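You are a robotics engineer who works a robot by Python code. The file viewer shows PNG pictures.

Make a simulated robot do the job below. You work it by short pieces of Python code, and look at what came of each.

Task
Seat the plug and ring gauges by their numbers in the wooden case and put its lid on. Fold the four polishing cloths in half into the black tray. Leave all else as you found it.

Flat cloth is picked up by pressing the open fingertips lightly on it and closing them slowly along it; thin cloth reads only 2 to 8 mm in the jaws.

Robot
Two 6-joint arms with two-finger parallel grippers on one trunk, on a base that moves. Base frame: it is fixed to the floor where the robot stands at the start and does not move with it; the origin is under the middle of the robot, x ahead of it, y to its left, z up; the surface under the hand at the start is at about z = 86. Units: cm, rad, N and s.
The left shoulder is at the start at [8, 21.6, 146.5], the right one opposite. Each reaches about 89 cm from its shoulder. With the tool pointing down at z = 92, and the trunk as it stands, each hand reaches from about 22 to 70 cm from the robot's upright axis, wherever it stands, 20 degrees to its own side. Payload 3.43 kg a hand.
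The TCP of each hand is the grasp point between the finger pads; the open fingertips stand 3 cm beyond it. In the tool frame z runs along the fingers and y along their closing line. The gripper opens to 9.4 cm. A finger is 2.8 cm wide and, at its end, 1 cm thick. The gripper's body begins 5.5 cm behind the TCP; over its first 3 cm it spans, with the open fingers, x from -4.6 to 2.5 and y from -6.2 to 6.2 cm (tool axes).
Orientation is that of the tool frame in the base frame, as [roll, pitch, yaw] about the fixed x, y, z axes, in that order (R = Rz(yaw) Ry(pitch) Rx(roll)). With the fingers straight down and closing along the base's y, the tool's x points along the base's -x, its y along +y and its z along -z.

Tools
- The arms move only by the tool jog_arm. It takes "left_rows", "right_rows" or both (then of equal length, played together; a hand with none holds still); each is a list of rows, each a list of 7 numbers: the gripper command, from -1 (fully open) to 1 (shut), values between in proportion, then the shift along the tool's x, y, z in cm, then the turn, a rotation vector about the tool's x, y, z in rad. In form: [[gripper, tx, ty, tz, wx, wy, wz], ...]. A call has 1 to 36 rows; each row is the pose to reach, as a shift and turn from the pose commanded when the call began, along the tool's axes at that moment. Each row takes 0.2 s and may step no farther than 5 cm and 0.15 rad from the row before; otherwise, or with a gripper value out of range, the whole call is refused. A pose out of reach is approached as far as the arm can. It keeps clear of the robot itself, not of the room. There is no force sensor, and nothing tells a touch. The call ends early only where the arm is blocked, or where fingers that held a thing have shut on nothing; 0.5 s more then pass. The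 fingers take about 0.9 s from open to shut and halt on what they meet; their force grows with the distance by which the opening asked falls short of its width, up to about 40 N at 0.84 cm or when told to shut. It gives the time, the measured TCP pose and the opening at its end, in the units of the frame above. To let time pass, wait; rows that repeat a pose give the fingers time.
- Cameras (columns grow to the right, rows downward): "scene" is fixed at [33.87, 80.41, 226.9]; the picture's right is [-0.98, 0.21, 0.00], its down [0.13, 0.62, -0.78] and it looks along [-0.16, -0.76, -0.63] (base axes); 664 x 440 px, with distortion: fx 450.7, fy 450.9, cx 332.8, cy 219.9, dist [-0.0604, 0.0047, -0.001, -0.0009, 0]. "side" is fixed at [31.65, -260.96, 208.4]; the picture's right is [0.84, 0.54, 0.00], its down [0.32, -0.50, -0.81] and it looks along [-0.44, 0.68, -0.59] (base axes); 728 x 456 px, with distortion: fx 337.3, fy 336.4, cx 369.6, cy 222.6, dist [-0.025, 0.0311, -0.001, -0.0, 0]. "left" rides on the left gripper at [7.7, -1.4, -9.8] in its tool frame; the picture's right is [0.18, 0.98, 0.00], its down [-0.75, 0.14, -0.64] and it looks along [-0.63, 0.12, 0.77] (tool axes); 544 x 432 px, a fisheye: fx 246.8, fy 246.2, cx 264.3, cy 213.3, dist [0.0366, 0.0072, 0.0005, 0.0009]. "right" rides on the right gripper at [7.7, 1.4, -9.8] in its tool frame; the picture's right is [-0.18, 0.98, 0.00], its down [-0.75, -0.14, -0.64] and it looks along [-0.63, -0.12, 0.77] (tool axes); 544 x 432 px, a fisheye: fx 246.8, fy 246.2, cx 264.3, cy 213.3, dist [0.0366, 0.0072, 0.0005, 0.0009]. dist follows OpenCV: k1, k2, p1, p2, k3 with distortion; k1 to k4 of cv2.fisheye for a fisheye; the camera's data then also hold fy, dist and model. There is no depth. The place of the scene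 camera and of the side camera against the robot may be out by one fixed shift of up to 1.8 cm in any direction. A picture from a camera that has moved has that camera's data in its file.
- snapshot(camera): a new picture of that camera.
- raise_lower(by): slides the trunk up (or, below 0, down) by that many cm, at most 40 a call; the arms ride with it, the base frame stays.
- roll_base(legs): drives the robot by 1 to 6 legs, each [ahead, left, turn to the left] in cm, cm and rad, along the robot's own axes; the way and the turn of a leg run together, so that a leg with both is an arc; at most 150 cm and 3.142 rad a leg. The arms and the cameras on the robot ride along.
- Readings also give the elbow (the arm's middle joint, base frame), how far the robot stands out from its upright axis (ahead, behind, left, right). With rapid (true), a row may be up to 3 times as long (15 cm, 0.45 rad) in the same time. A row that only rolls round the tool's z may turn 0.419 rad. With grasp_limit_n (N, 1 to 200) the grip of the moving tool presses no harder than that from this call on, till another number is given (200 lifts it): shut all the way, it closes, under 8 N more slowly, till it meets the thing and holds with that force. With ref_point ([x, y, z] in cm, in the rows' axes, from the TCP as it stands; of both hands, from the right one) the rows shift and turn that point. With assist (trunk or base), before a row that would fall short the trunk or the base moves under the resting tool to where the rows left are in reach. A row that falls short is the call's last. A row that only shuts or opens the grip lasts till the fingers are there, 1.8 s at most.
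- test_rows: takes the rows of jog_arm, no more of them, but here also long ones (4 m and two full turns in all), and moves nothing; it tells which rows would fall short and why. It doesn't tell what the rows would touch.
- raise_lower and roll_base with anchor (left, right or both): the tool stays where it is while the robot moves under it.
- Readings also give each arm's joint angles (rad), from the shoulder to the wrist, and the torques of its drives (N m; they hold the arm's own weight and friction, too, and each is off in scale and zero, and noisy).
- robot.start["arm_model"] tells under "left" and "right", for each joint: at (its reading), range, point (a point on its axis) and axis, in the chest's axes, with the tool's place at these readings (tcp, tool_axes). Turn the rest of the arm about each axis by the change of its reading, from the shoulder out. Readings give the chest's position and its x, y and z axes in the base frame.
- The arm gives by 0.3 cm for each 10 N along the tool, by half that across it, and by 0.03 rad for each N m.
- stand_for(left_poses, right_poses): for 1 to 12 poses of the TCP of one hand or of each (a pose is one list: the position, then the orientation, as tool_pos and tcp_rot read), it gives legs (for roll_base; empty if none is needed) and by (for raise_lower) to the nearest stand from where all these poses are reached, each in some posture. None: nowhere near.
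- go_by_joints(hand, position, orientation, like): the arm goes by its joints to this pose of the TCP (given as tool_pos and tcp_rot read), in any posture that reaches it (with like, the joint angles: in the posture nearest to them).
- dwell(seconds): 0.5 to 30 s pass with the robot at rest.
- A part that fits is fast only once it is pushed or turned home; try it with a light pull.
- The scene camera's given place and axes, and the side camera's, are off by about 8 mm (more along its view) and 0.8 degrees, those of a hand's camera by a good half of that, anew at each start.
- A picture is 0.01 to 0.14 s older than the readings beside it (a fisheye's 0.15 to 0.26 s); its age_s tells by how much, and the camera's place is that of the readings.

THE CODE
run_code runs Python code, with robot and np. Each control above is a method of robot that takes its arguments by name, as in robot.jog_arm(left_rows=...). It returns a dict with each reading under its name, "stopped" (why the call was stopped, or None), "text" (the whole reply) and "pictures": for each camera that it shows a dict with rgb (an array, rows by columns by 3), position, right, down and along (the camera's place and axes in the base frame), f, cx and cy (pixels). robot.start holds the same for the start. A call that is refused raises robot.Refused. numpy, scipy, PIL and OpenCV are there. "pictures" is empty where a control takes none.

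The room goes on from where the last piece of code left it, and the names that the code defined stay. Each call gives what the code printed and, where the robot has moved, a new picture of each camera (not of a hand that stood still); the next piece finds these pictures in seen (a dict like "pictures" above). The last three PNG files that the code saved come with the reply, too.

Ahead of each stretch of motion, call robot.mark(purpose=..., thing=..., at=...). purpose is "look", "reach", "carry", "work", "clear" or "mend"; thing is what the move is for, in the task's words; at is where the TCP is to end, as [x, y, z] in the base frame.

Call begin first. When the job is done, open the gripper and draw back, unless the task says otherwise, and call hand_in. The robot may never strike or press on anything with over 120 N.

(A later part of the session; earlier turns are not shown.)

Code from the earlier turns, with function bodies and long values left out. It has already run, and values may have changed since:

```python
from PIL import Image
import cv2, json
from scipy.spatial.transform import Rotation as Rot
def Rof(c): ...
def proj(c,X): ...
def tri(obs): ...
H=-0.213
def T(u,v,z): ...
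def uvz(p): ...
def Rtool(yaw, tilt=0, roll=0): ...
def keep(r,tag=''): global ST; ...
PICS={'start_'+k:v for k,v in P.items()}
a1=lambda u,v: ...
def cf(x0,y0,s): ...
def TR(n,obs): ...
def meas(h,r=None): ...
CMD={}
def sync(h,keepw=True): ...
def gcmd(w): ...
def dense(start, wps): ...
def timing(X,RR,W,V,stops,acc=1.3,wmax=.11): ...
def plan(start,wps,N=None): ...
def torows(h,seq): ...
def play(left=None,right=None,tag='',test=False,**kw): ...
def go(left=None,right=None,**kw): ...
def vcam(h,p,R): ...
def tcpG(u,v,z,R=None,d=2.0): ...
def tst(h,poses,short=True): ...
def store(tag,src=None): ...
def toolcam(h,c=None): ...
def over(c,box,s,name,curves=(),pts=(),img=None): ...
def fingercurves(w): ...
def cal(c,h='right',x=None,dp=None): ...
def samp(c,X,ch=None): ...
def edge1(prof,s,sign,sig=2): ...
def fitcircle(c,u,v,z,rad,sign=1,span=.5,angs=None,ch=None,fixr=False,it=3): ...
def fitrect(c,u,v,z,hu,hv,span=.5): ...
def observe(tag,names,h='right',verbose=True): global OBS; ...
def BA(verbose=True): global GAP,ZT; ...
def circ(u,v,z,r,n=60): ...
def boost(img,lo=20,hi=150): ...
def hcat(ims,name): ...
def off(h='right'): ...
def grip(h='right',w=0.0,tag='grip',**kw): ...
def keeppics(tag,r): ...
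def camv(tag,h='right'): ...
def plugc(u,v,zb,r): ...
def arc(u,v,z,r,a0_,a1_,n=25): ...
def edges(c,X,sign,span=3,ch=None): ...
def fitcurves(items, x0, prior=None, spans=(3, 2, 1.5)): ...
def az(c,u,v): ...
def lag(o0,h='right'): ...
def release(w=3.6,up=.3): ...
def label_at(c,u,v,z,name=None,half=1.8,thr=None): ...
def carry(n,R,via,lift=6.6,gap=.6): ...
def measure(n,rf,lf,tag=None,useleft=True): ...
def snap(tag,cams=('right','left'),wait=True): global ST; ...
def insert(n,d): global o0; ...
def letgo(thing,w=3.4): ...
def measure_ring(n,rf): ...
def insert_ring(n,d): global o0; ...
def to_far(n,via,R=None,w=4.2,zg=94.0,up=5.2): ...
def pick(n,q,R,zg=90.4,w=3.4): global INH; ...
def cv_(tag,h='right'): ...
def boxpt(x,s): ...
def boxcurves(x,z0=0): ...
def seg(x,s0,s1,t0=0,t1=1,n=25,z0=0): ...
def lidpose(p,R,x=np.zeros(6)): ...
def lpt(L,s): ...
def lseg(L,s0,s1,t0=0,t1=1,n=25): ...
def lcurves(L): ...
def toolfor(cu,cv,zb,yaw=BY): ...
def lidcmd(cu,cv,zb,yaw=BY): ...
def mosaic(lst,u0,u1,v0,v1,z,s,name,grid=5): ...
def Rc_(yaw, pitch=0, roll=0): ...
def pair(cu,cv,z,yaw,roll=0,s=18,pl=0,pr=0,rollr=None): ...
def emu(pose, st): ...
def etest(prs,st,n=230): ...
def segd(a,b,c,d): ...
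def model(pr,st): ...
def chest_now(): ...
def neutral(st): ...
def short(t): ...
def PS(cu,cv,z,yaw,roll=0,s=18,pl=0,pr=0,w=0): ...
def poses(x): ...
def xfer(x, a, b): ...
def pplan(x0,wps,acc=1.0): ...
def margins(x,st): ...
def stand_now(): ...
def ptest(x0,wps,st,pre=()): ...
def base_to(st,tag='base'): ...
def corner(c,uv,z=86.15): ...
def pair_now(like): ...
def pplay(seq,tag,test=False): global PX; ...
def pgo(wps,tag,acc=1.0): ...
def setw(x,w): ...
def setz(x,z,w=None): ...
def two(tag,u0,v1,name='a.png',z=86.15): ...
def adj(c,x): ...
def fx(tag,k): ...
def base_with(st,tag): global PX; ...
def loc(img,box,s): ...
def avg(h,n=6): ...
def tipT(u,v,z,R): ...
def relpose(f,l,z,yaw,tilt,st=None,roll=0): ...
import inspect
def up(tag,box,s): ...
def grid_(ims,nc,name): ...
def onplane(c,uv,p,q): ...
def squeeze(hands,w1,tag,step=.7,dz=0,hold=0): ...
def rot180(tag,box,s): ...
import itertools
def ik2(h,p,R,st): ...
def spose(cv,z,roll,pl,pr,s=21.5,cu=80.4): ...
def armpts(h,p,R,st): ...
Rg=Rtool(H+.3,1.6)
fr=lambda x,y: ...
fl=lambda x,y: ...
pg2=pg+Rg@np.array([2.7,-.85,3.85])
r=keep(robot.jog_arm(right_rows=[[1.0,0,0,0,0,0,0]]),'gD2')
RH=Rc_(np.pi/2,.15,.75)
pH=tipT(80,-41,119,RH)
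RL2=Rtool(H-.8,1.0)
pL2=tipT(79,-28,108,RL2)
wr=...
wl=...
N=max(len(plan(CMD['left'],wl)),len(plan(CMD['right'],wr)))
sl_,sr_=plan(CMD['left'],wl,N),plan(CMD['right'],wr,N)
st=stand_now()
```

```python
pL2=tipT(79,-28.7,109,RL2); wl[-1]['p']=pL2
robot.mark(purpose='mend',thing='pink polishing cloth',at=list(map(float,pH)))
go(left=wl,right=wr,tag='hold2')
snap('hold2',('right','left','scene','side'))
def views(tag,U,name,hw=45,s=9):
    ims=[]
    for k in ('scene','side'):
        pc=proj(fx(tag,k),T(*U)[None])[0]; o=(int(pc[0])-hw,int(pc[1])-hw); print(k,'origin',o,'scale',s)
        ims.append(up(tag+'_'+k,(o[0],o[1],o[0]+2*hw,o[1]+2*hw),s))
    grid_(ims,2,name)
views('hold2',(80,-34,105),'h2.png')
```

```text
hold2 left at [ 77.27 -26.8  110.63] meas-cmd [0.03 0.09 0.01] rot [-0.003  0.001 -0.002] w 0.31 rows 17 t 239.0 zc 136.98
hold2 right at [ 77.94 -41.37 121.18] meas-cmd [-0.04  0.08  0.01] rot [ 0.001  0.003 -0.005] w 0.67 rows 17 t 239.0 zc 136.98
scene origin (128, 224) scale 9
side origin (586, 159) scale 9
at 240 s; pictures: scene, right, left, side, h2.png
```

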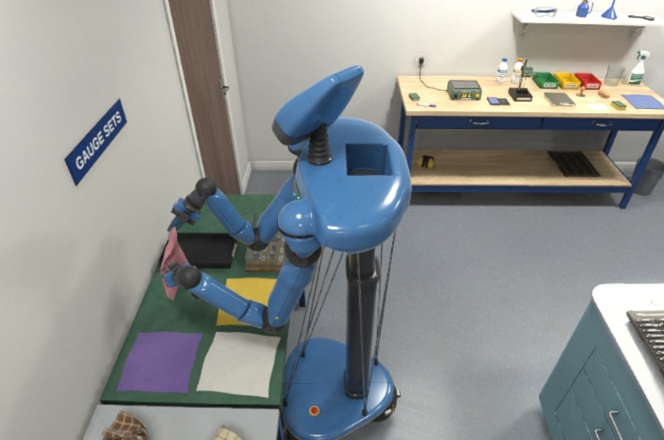

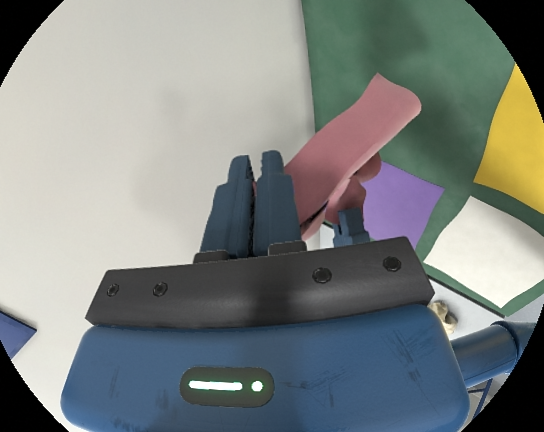

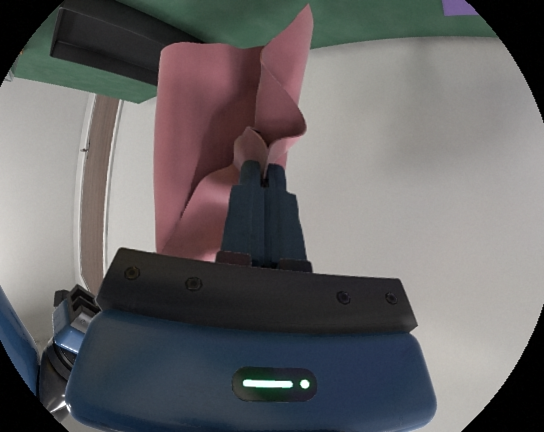

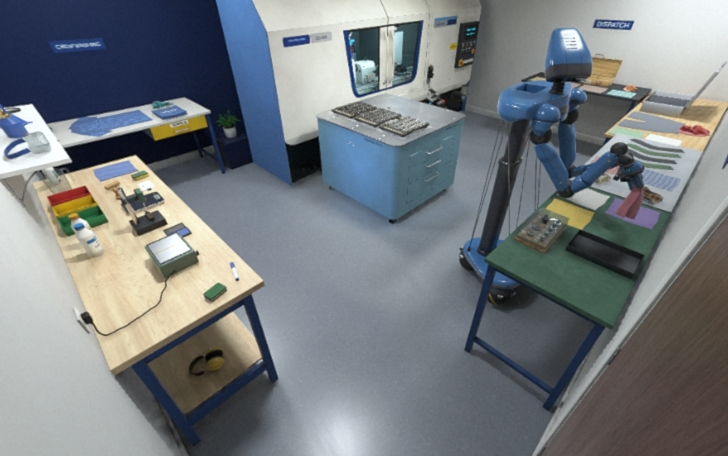

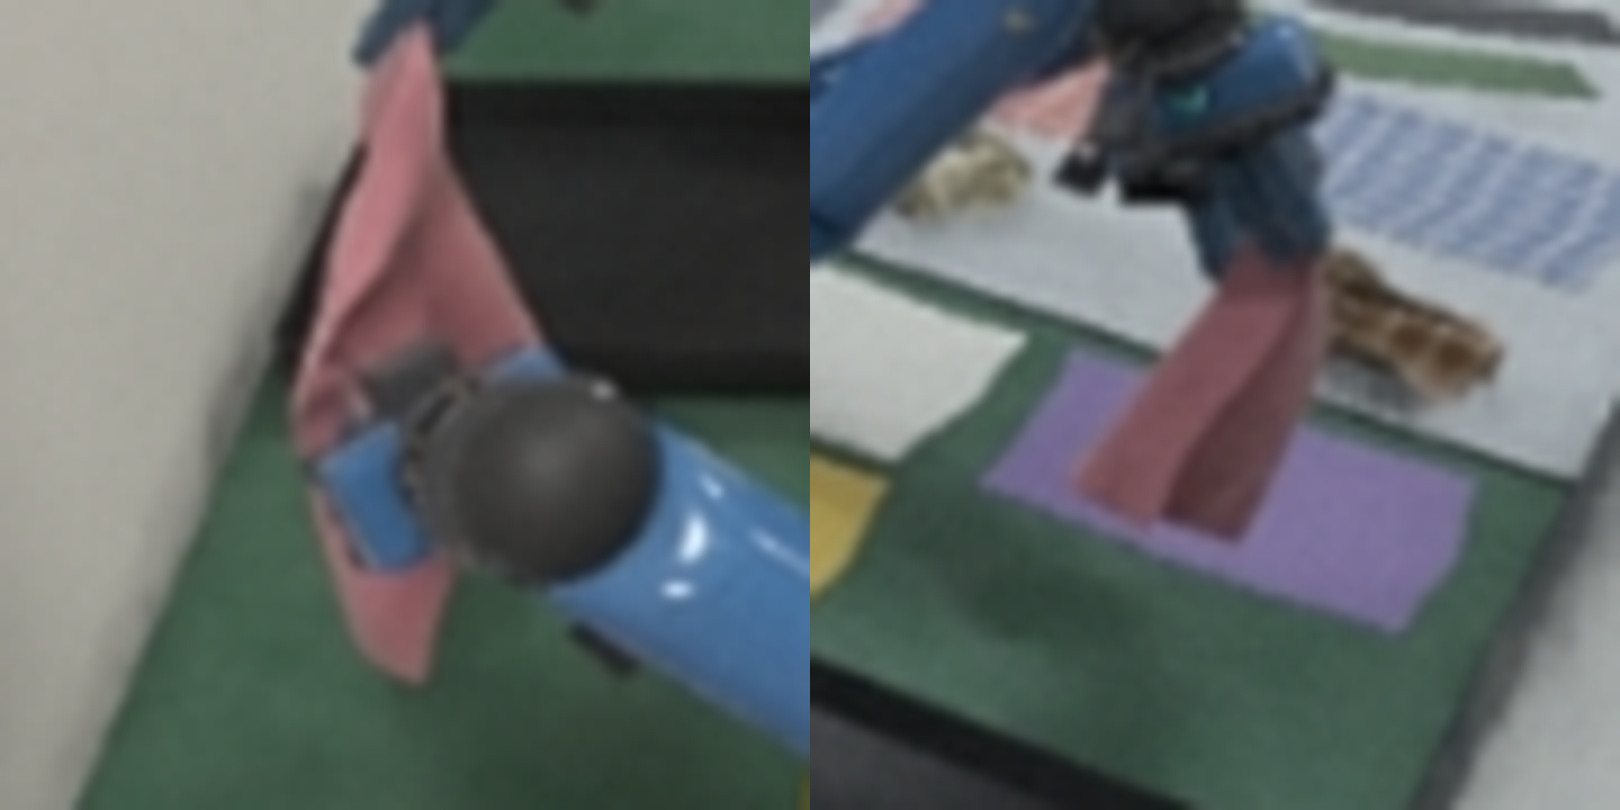

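```python
RL3=Rtool(H-1.0,1.1); pL3=tipT(75,-22,104,RL3)
robot.mark(purpose='mend',thing='pink polishing cloth',at=list(map(float,pL3)))
p0,R0,_=CMD['left']
seq=[[p0,R0,3.0]]+plan([p0,R0,3.0],[dict(p=p0-5*R0[:,2],R=R0,w=3.2,r=3),dict(p=pL3,R=RL3,w=3.2)])
play(left=seq,tag='relL')
ST=robot.dwell(seconds=1.0)
snap('hang2',('right','left','scene','side'))
views('hang2',(80,-36,103),'h2.png')
grid_([up('hang2_right',(180,20,480,270),3),up('hang2_left',(60,0,360,250),3).rotate(180)],2,'h1.png')
```

```text
relL left at [ 73.51 -19.62 105.39] meas-cmd [-0.05  0.13  0.03] rot [-0.003 -0.005  0.001] w 3.29 rows 7 t 242.6 zc 136.98
scene origin (131, 224) scale 9
side origin (584, 163) scale 9
at 245 s; pictures: scene, left, side, h2.png, h1.png
```

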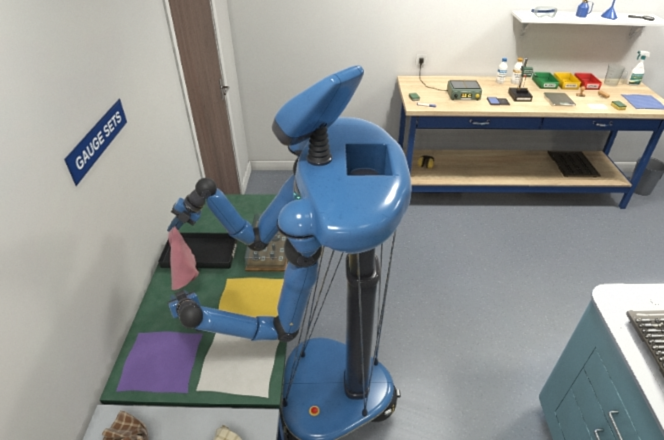

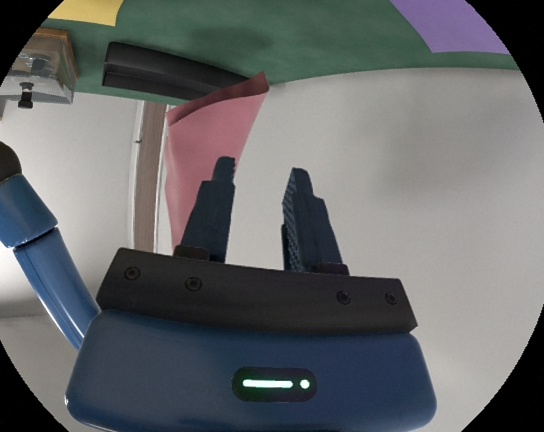

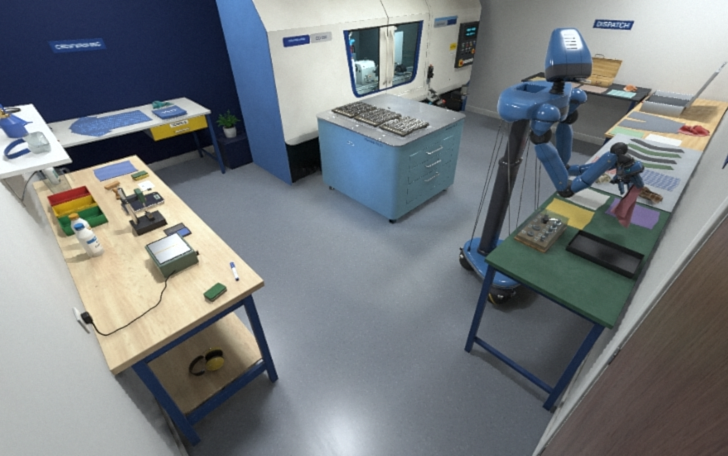

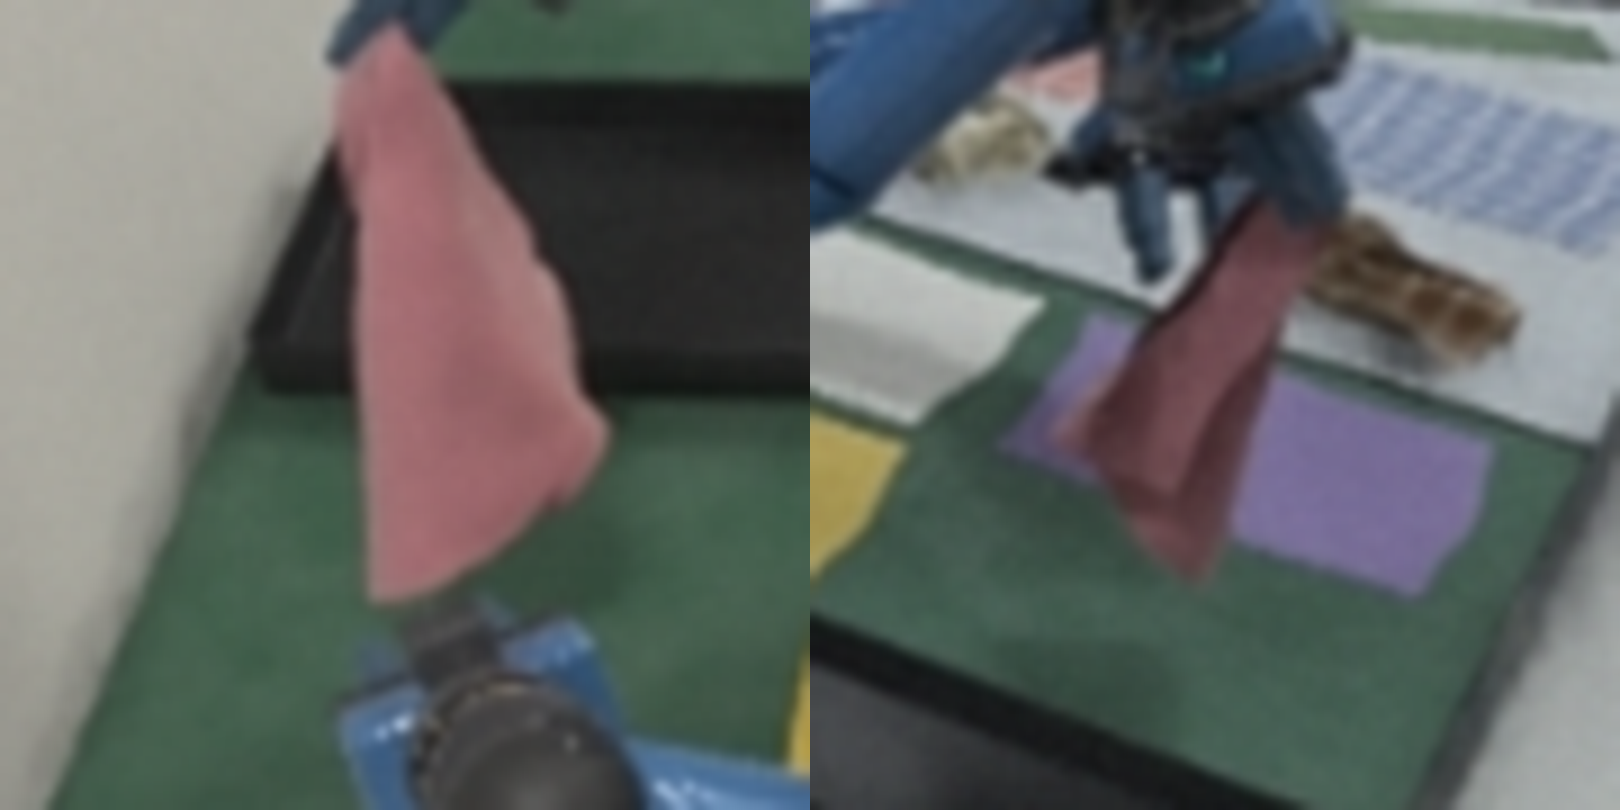

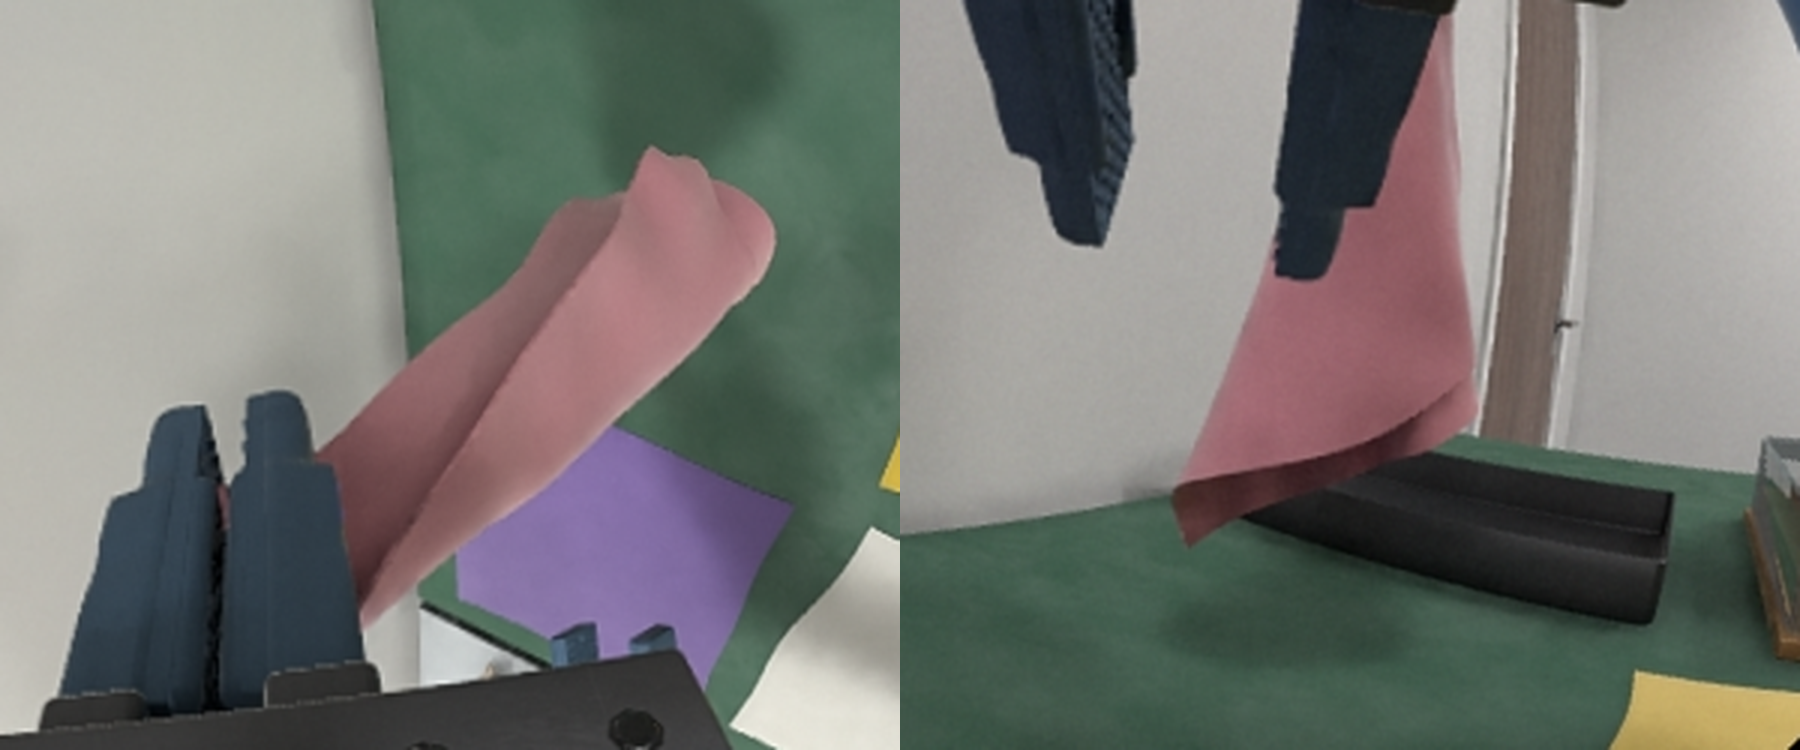

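```python
def match(tag,P,box=((62,98),(-55,-15),(87,122)),tol=.5):
    C={'r':cv_(tag,'right'),'l':cv_(tag,'left'),'sc':fx(tag,'scene'),'si':fx(tag,'side')}
    for a_,b_ in itertools.combinations(P,2):
        for i,p in enumerate(P[a_]):
            for j,q in enumerate(P[b_]):
                X,e=tri([(C[a_],p),(C[b_],q)]); U=uvz(X)
                if max(e)<tol and all(lo<x<hi for x,(lo,hi) in zip(U,box)): print(a_,i,b_,j,U.round(1),e[0],'d',round(np.linalg.norm(X-CMD['right'][0]),1))
    return C
C=match('hang2',{'r':[(397.2,68.5),(371.2,86.8),(437.8,99.5),(416.2,79.5)],'l':[(263.5,67.2),(267.8,86.8),(166.8,112.2),(168.8,125.5)],
 'sc':[(171.8,290.4),(198.1,271.5),(192.2,280.2),(190.5,252.6)],'si':[(626.8,227.5),(610.7,211.4),(623.5,217.5),(614.6,212.5)]})
def enh(tag,box,s,rot=0):
    im=PICS[tag]['rgb'][box[1]:box[3],box[0]:box[2]].astype(np.float32); g=im[...,0]; g=cv2.resize(g,None,fx=s,fy=s,interpolation=cv2.INTER_CUBIC); g=cv2.GaussianBlur(g,(0,0),s*.5)
    o=128+4*(g-cv2.GaussianBlur(g,(0,0),s*5))+.6*(g-150); return Image.fromarray(np.clip(o,0,255).astype(np.uint8)).rotate(rot).convert('RGB')
grid_([enh('hang2_right',(280,55,450,235),5),enh('hang2_left',(150,55,290,235),5,180)],2,'h1.png')
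```

```text
r 1 l 0 [ 83.8 -36.1  90.6] 0.14 d 31.5
r 2 l 2 [ 73.2 -39.7  98.6] 0.07 d 23.2
r 2 l 3 [ 73.4 -40.1 100. ] 0.44 d 21.7
r 0 sc 3 [ 76.2 -43.9 104.8] 0.1 d 16.6
r 1 sc 0 [ 84.3 -36.1  90.9] 0.45 d 31.4
r 2 sc 1 [ 73.2 -39.6  98.5] 0.05 d 23.2
r 3 sc 2 [ 76.7 -39.6  93.5] 0.04 d 27.8
r 1 si 0 [ 83.5 -36.5  91.7] 0.02 d 30.4
r 2 si 1 [ 73.1 -40.1  99.7] 0.07 d 22.0
r 3 si 3 [ 75.3 -42.1 101. ] 0.08 d 20.4
l 0 sc 0 [ 85.  -37.5  89.8] 0.4 d 32.4
l 1 sc 0 [ 83.3 -33.7  93.8] 0.15 d 29.0
l 2 sc 1 [ 73.2 -39.6  98.6] 0.02 d 23.2
l 3 sc 1 [ 72.9 -37.9 100.2] 0.38 d 21.9
l 0 si 0 [ 83.3 -35.4  91. ] 0.22 d 31.2
l 0 si 2 [ 79.5 -29.9  93.4] 0.11 d 30.1
l 2 si 1 [ 73.  -38.3  98.8] 0.07 d 23.2
l 3 si 1 [ 73.5 -40.2 100. ] 0.38 d 21.7
sc 0 si 0 [ 84.  -35.6  91.5] 0.48 d 30.9
sc 1 si 1 [ 73.  -39.   99.2] 0.07 d 22.7
sc 2 si 3 [ 74.8 -35.7  97.6] 0.0 d 24.5
at 245 s; pictures: h1.png
```

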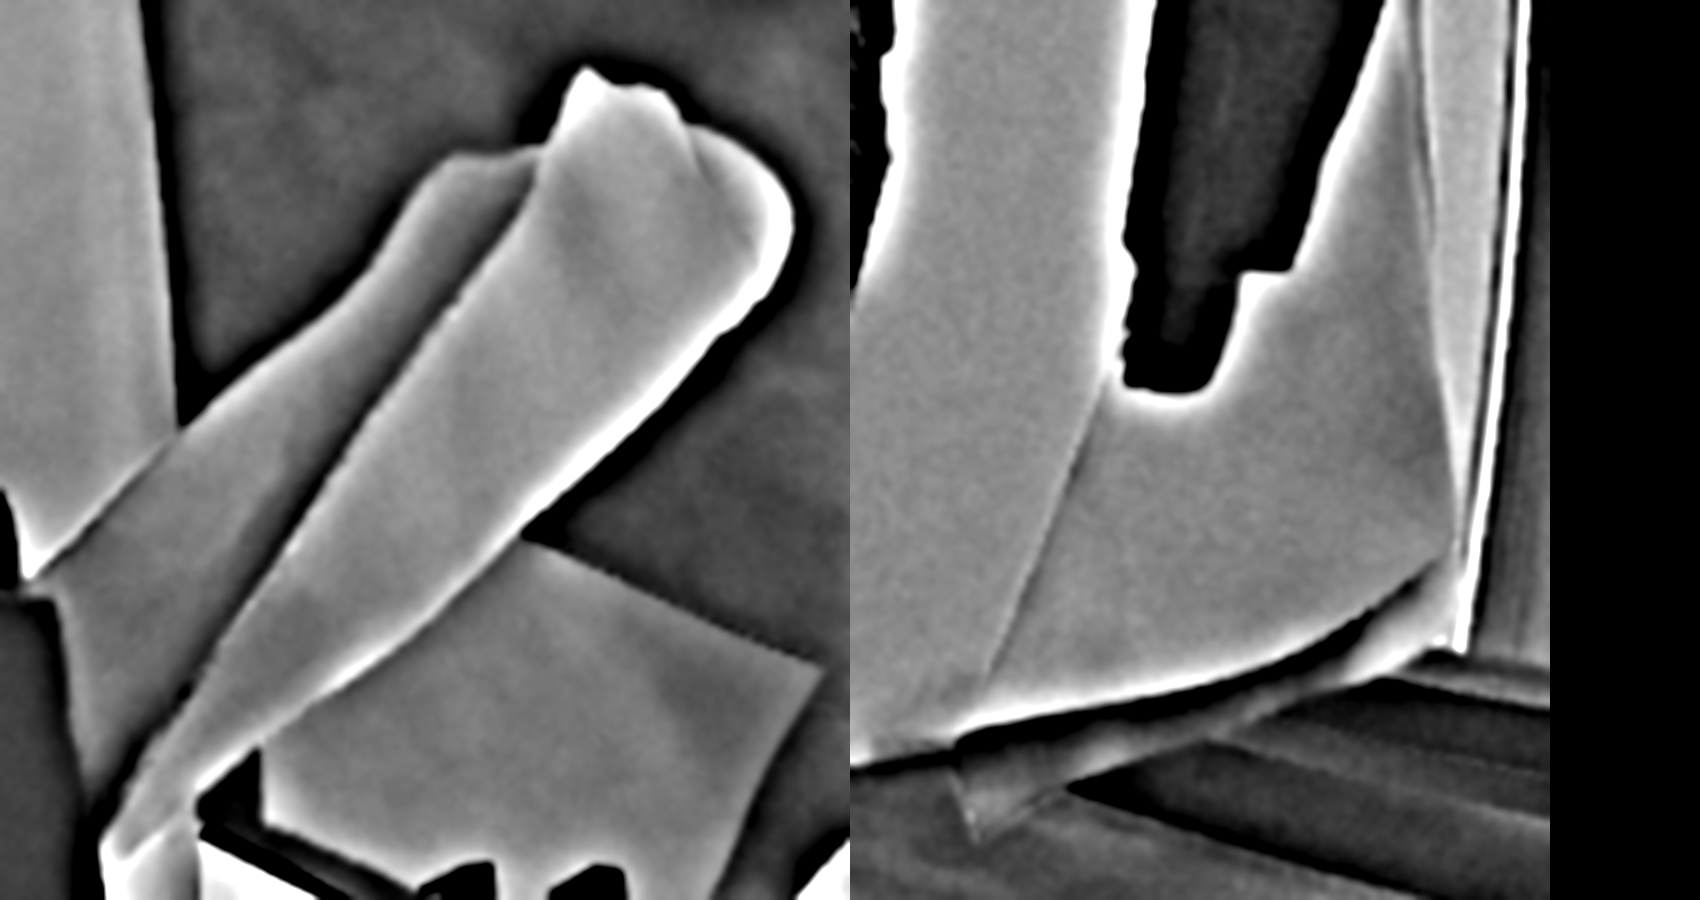

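```python
RH2=Rtool(H-.2,.85); pH2=tipT(81,-40,121,RH2)
st=stand_now(); q,e,pts=armpts('right',pH2,RH2,st); print(round(e,1),q.round(2),[x.round(0).tolist() for x in (pts[3],pts[5],pts[7])])
wr=[dict(p=pH2,R=RH2,w=0)]
t=go(right=wr,test=True)['text']; print(t)
if 'every row' in t:
    robot.mark(purpose='mend',thing='pink polishing cloth',at=list(map(float,pH2)))
    go(right=wr,tag='turnR')
    ST=robot.dwell(seconds=.7)
    snap('hang3',('right','left','scene','side'))
    views('hang3',(80,-36,105),'h2.png')
    grid_([up('hang3_right',(120,0,420,250),3).rotate(180),up('hang3_left',(100,20,400,270),3).rotate(180)],2,'h1.png')
```

```text
0.0 [-0.47  0.6   0.    2.11 -0.54 -1.94  0.29] [[49.0, -44.0, 109.0], [64.0, -36.0, 137.0], [79.0, -40.0, 123.0]]
every row is in reach
turnR right at [ 78.76 -39.46 123.02] meas-cmd [-0.03  0.09  0.04] rot [0.002 0.001 0.004] w 0.67 rows 19 t 251.9 zc 136.98
scene origin (130, 221) scale 9
side origin (585, 160) scale 9
at 253 s; pictures: scene, right, side, h2.png, h1.png
```

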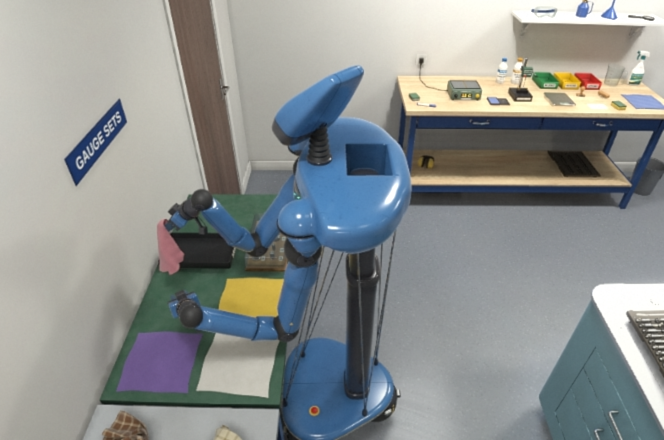

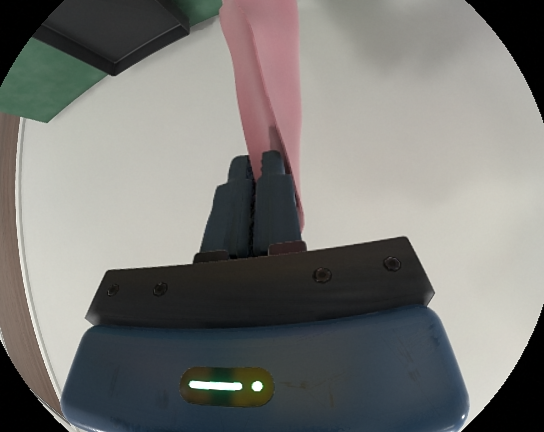

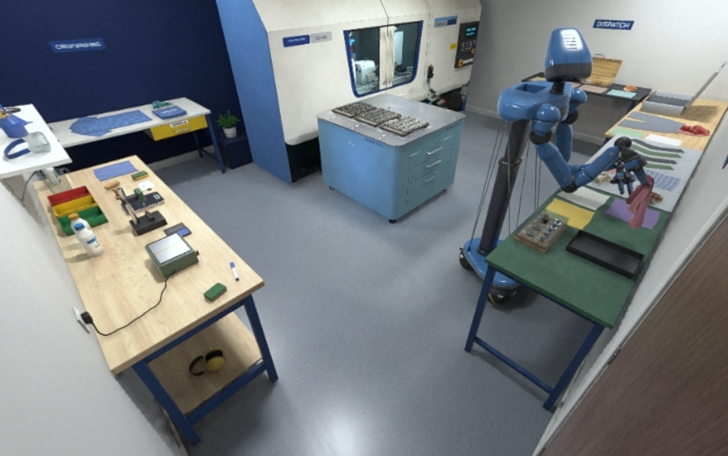

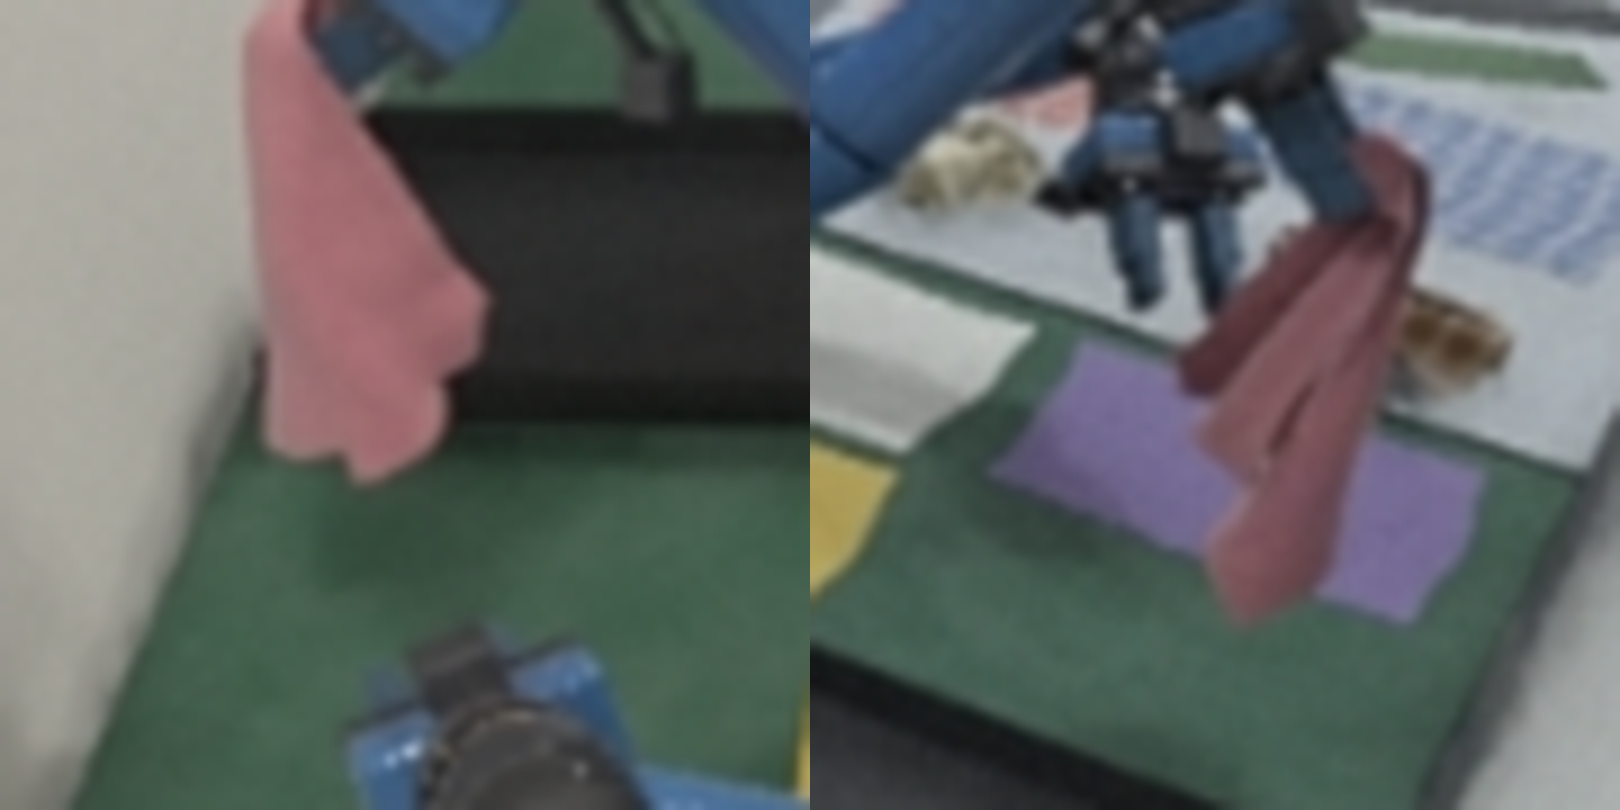

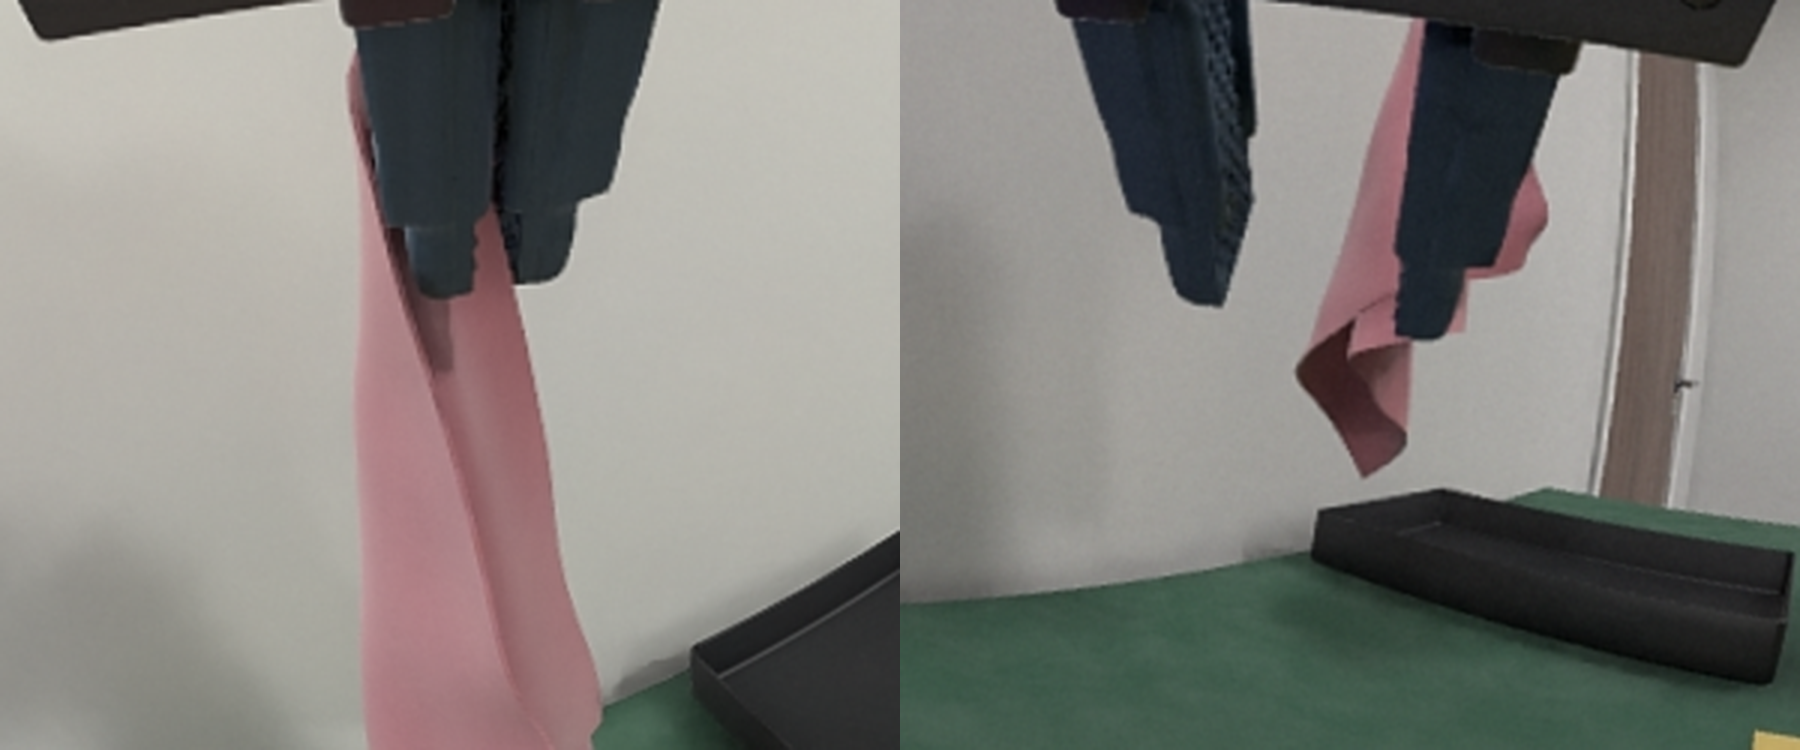

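```python
C=match('hang3',{'r':[(249.5,22.8),(237.8,1.2),(219.2,12)],'l':[(183.5,198.8),(191.2,180.2),(211,159),(266.8,145.5),(244.5,110.8)],
 'sc':[(183.7,253.8),(182.6,260.5),(179,267),(159.5,269.5),(169.5,274.5)],'si':[(625.4,198.9),(627.8,203.4),(627.3,208.3),(632.3,229.3)]},tol=.45)
grid_([enh('hang3_right',(200,0,330,200),4,180),enh('hang3_left',(170,100,290,260),5,180),enh('hang3_scene',(150,215,195,285),11)],3,'h1.png')
```

```text
r 0 l 3 [ 90.  -41.3 100.3] 0.25 d 25.4
r 2 sc 3 [ 92.6 -46.4  92.6] 0.01 d 34.1
l 0 sc 0 [ 76.6 -38.8 109. ] 0.07 d 14.2
l 1 sc 0 [ 77.9 -41.  106.8] 0.22 d 16.3
l 1 sc 1 [ 77.1 -37.8 106.4] 0.23 d 16.7
l 2 sc 2 [ 79.  -37.1 103.6] 0.18 d 19.6
l 3 sc 3 [ 88.1 -38.5 100.6] 0.03 d 24.3
l 0 si 0 [ 76.4 -38.4 108.9] 0.03 d 14.3
l 0 si 1 [ 78.7 -45.  110.2] 0.15 d 13.9
l 1 si 2 [ 79.6 -44.7 107.3] 0.11 d 16.6
l 2 si 2 [ 79.2 -37.8 103.6] 0.07 d 19.4
l 3 si 0 [ 75.7 -22.8 101.6] 0.13 d 27.4
l 3 si 1 [ 78.1 -26.1 101.2] 0.36 d 25.6
l 4 si 3 [ 86.2 -43.1  95.5] 0.01 d 28.6
sc 0 si 0 [ 76.5 -38.7 109.1] 0.09 d 14.1
sc 1 si 0 [ 76.4 -36.2 107.9] 0.16 d 15.6
sc 2 si 1 [ 78.3 -35.3 105.3] 0.04 d 18.2
sc 2 si 2 [ 79.3 -37.2 103.4] 0.02 d 19.7
sc 4 si 3 [ 86.3 -41.5  94.7] 0.09 d 29.3
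at 253 s; pictures: h1.png
```

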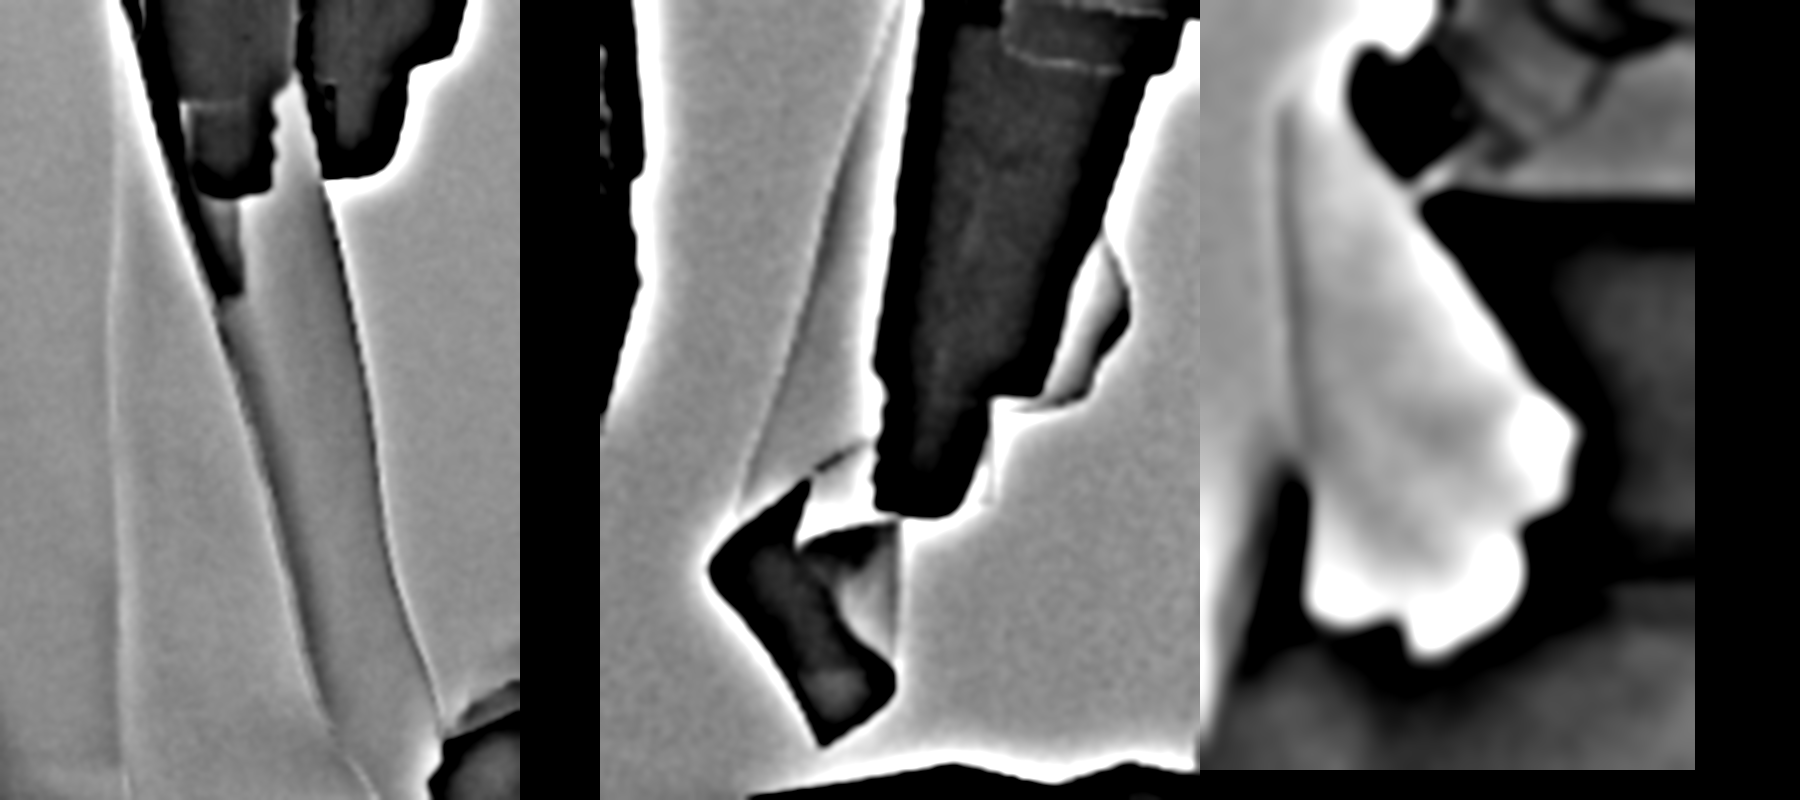

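```python
st=stand_now()
def gap2(pl_,Rl_,pr_,Rr_,st):
    a=armpts('left',pl_,Rl_,st); b=armpts('right',pr_,Rr_,st); A,B=a[2],b[2]
    return round(min(segd(A[i],A[j],B[k],B[l]) for i,j in ((3,5),(5,7)) for k,l in ((0,3),(3,5),(5,7))),1),round(a[1],1),round(b[1],1),A[3].round(0),B[3].round(0)
RgL=Rtool(H-.5,1.3); pgL=tipT(79,-39.3,107.8,RgL); ppL=pgL-7.5*RgL[:,2]
print(gap2(pgL,RgL,pH2,RH2,st),gap2(ppL,RgL,pH2,RH2,st))
wl=[dict(p=ppL-2.5*RgL[:,2],R=RgL,w=3.6,r=4),dict(p=ppL,R=RgL,w=3.6)]
t=go(left=wl+[dict(p=pgL,R=RgL,w=3.6)],test=True)['text']; print(t)
if 'every row' in t:
    robot.mark(purpose='mend',thing='pink polishing cloth',at=list(map(float,pgL)))
    go(left=wl,tag='preO')
    snap('preO',('right','left','scene','side'))
    grid_([up('preO_left',(150,0,400,250),4).rotate(180),enh('preO_left',(150,0,400,250),4,180)],2,'h1.png')
```

```text
(np.float64(14.6), 0.0, 0.0, array([ 33., -15., 101.]), array([ 49., -44., 109.])) (np.float64(14.7), 0.0, 0.0, array([ 28., -12., 101.]), array([ 49., -44., 109.]))
every row is in reach
preO left at [ 70.13 -34.4  110.64] meas-cmd [0.01 0.05 0.03] rot [-0.003 -0.003 -0.004] w 3.6 rows 9 t 255.7 zc 136.98
at 256 s; pictures: scene, left, side, h1.png
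```

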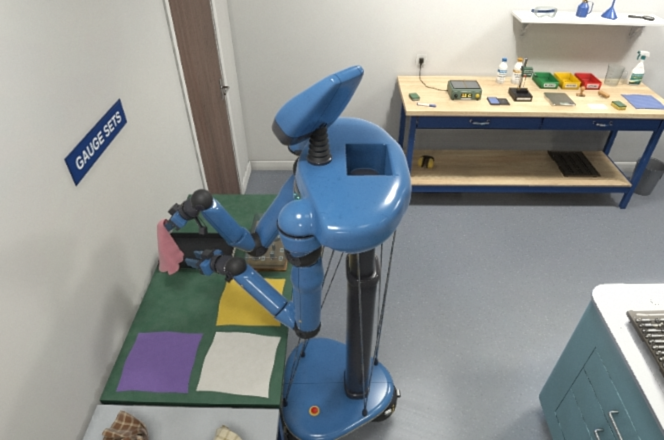

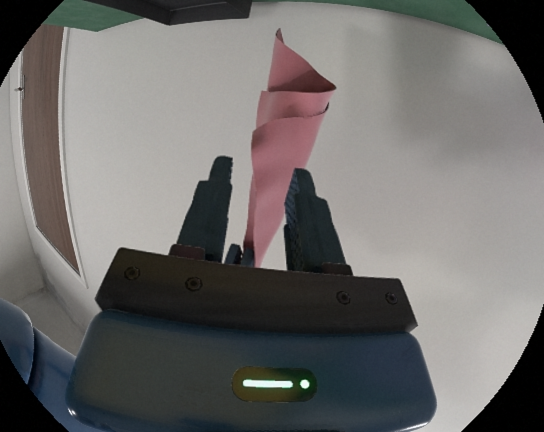

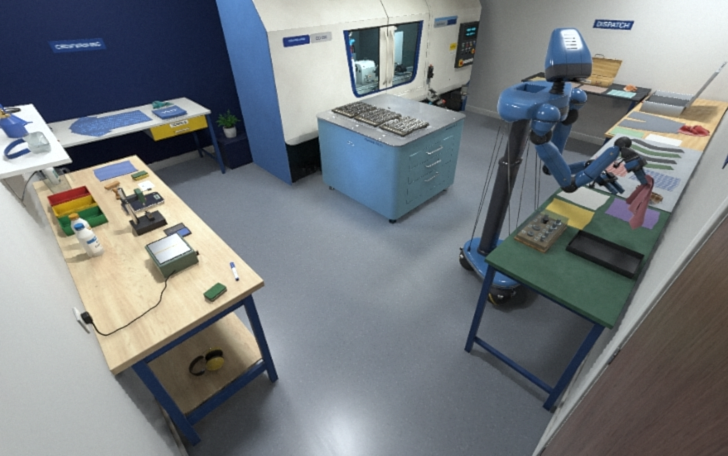

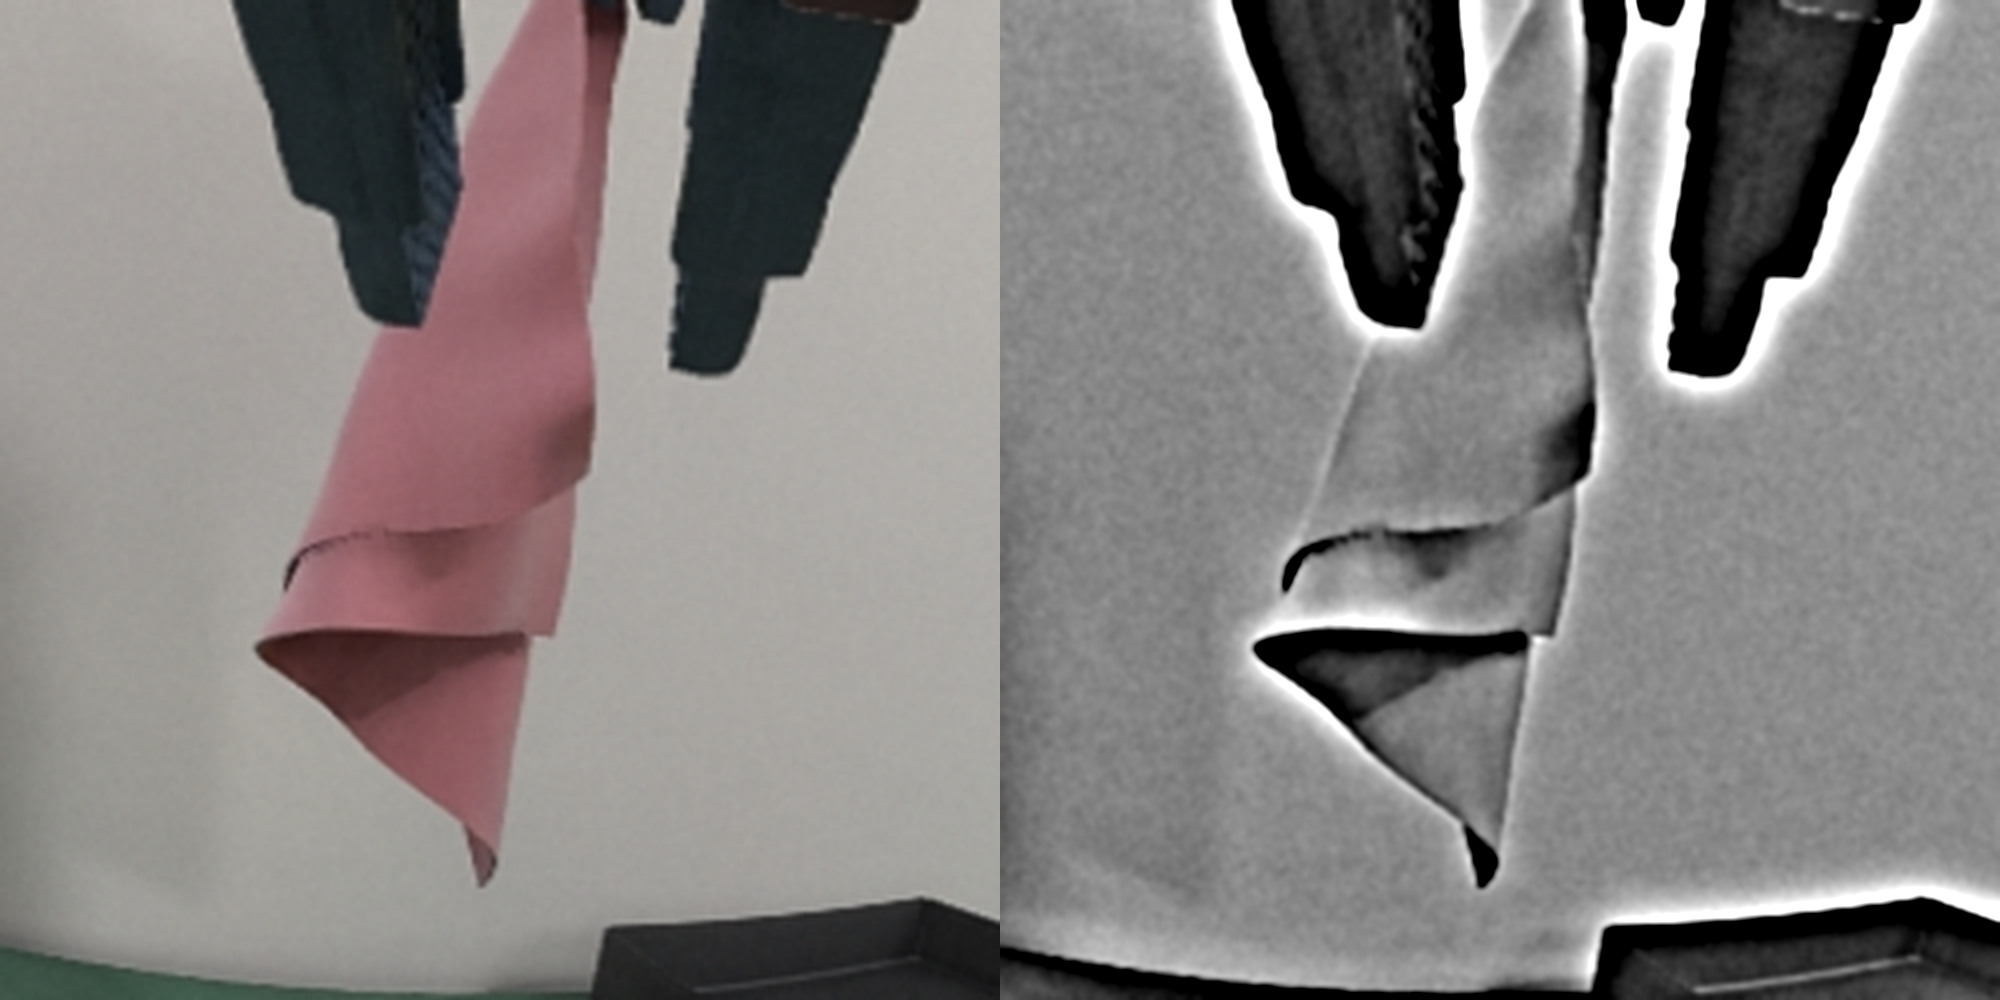

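```python
c1=cv_('hang3','left'); c2=cv_('preO','left'); c3=cv_('preO','right')
f2=lambda x,y:(400-x/4-.5,250-y/4-.5)
pts={}
for nm,a_,b_ in (('O1',(183.5,198.8),(578,235)),('O1b',(183.5,198.8),(590,330)),('O2',(191.2,180.2),(590,470)),('B',(211,159),(555,635)),('fold',(266.8,145.5),(287,590)),('infold',(250.5,150.5),(256,650)),('A',(244.5,110.8),(482,886))):
    X,e=tri([(c1,a_),(c2,f2(*b_))]); pts[nm]=X; print(nm,uvz(X).round(2),e,'tool',(RgL.T@(X-pgL)).round(2),'r',proj(c3,X[None])[0].round(0))
grid_([up('preO_left',(225,110,295,240),8).rotate(180),up('preO_right',(205,0,275,130),8).rotate(180),up('preO_side',(612,180,652,230),16)],3,'h1.png')
```

```text
O1 [ 75.48 -37.22 110.  ] [1.45, 1.45] tool [-1.02  0.14 -1.52] r [246. -39.]
O1b [ 76.22 -38.28 109.41] [0.58, 0.58] tool [-0.76 -0.44 -0.25] r [233. -28.]
O2 [ 77.56 -39.5  107.04] [0.41, 0.41] tool [ 1.05 -0.87  2.08] r [222. -26.]
B [ 80.71 -40.96 103.71] [0.02, 0.02] tool [ 3.33 -0.64  6.31] r [220. -14.]
fold [ 85.95 -35.65 102.03] [1.24, 1.24] tool [4.4  6.53 8.73] r [291.  -5.]
infold [ 82.66 -34.53 101.91] [0.06, 0.06] tool [5.43 5.94 5.47] r [294. -33.]
A [ 86.09 -42.92  95.54] [0.05, 0.05] tool [ 9.69  0.22 13.95] r [222. -16.]
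at 256 s; pictures: h1.png
```

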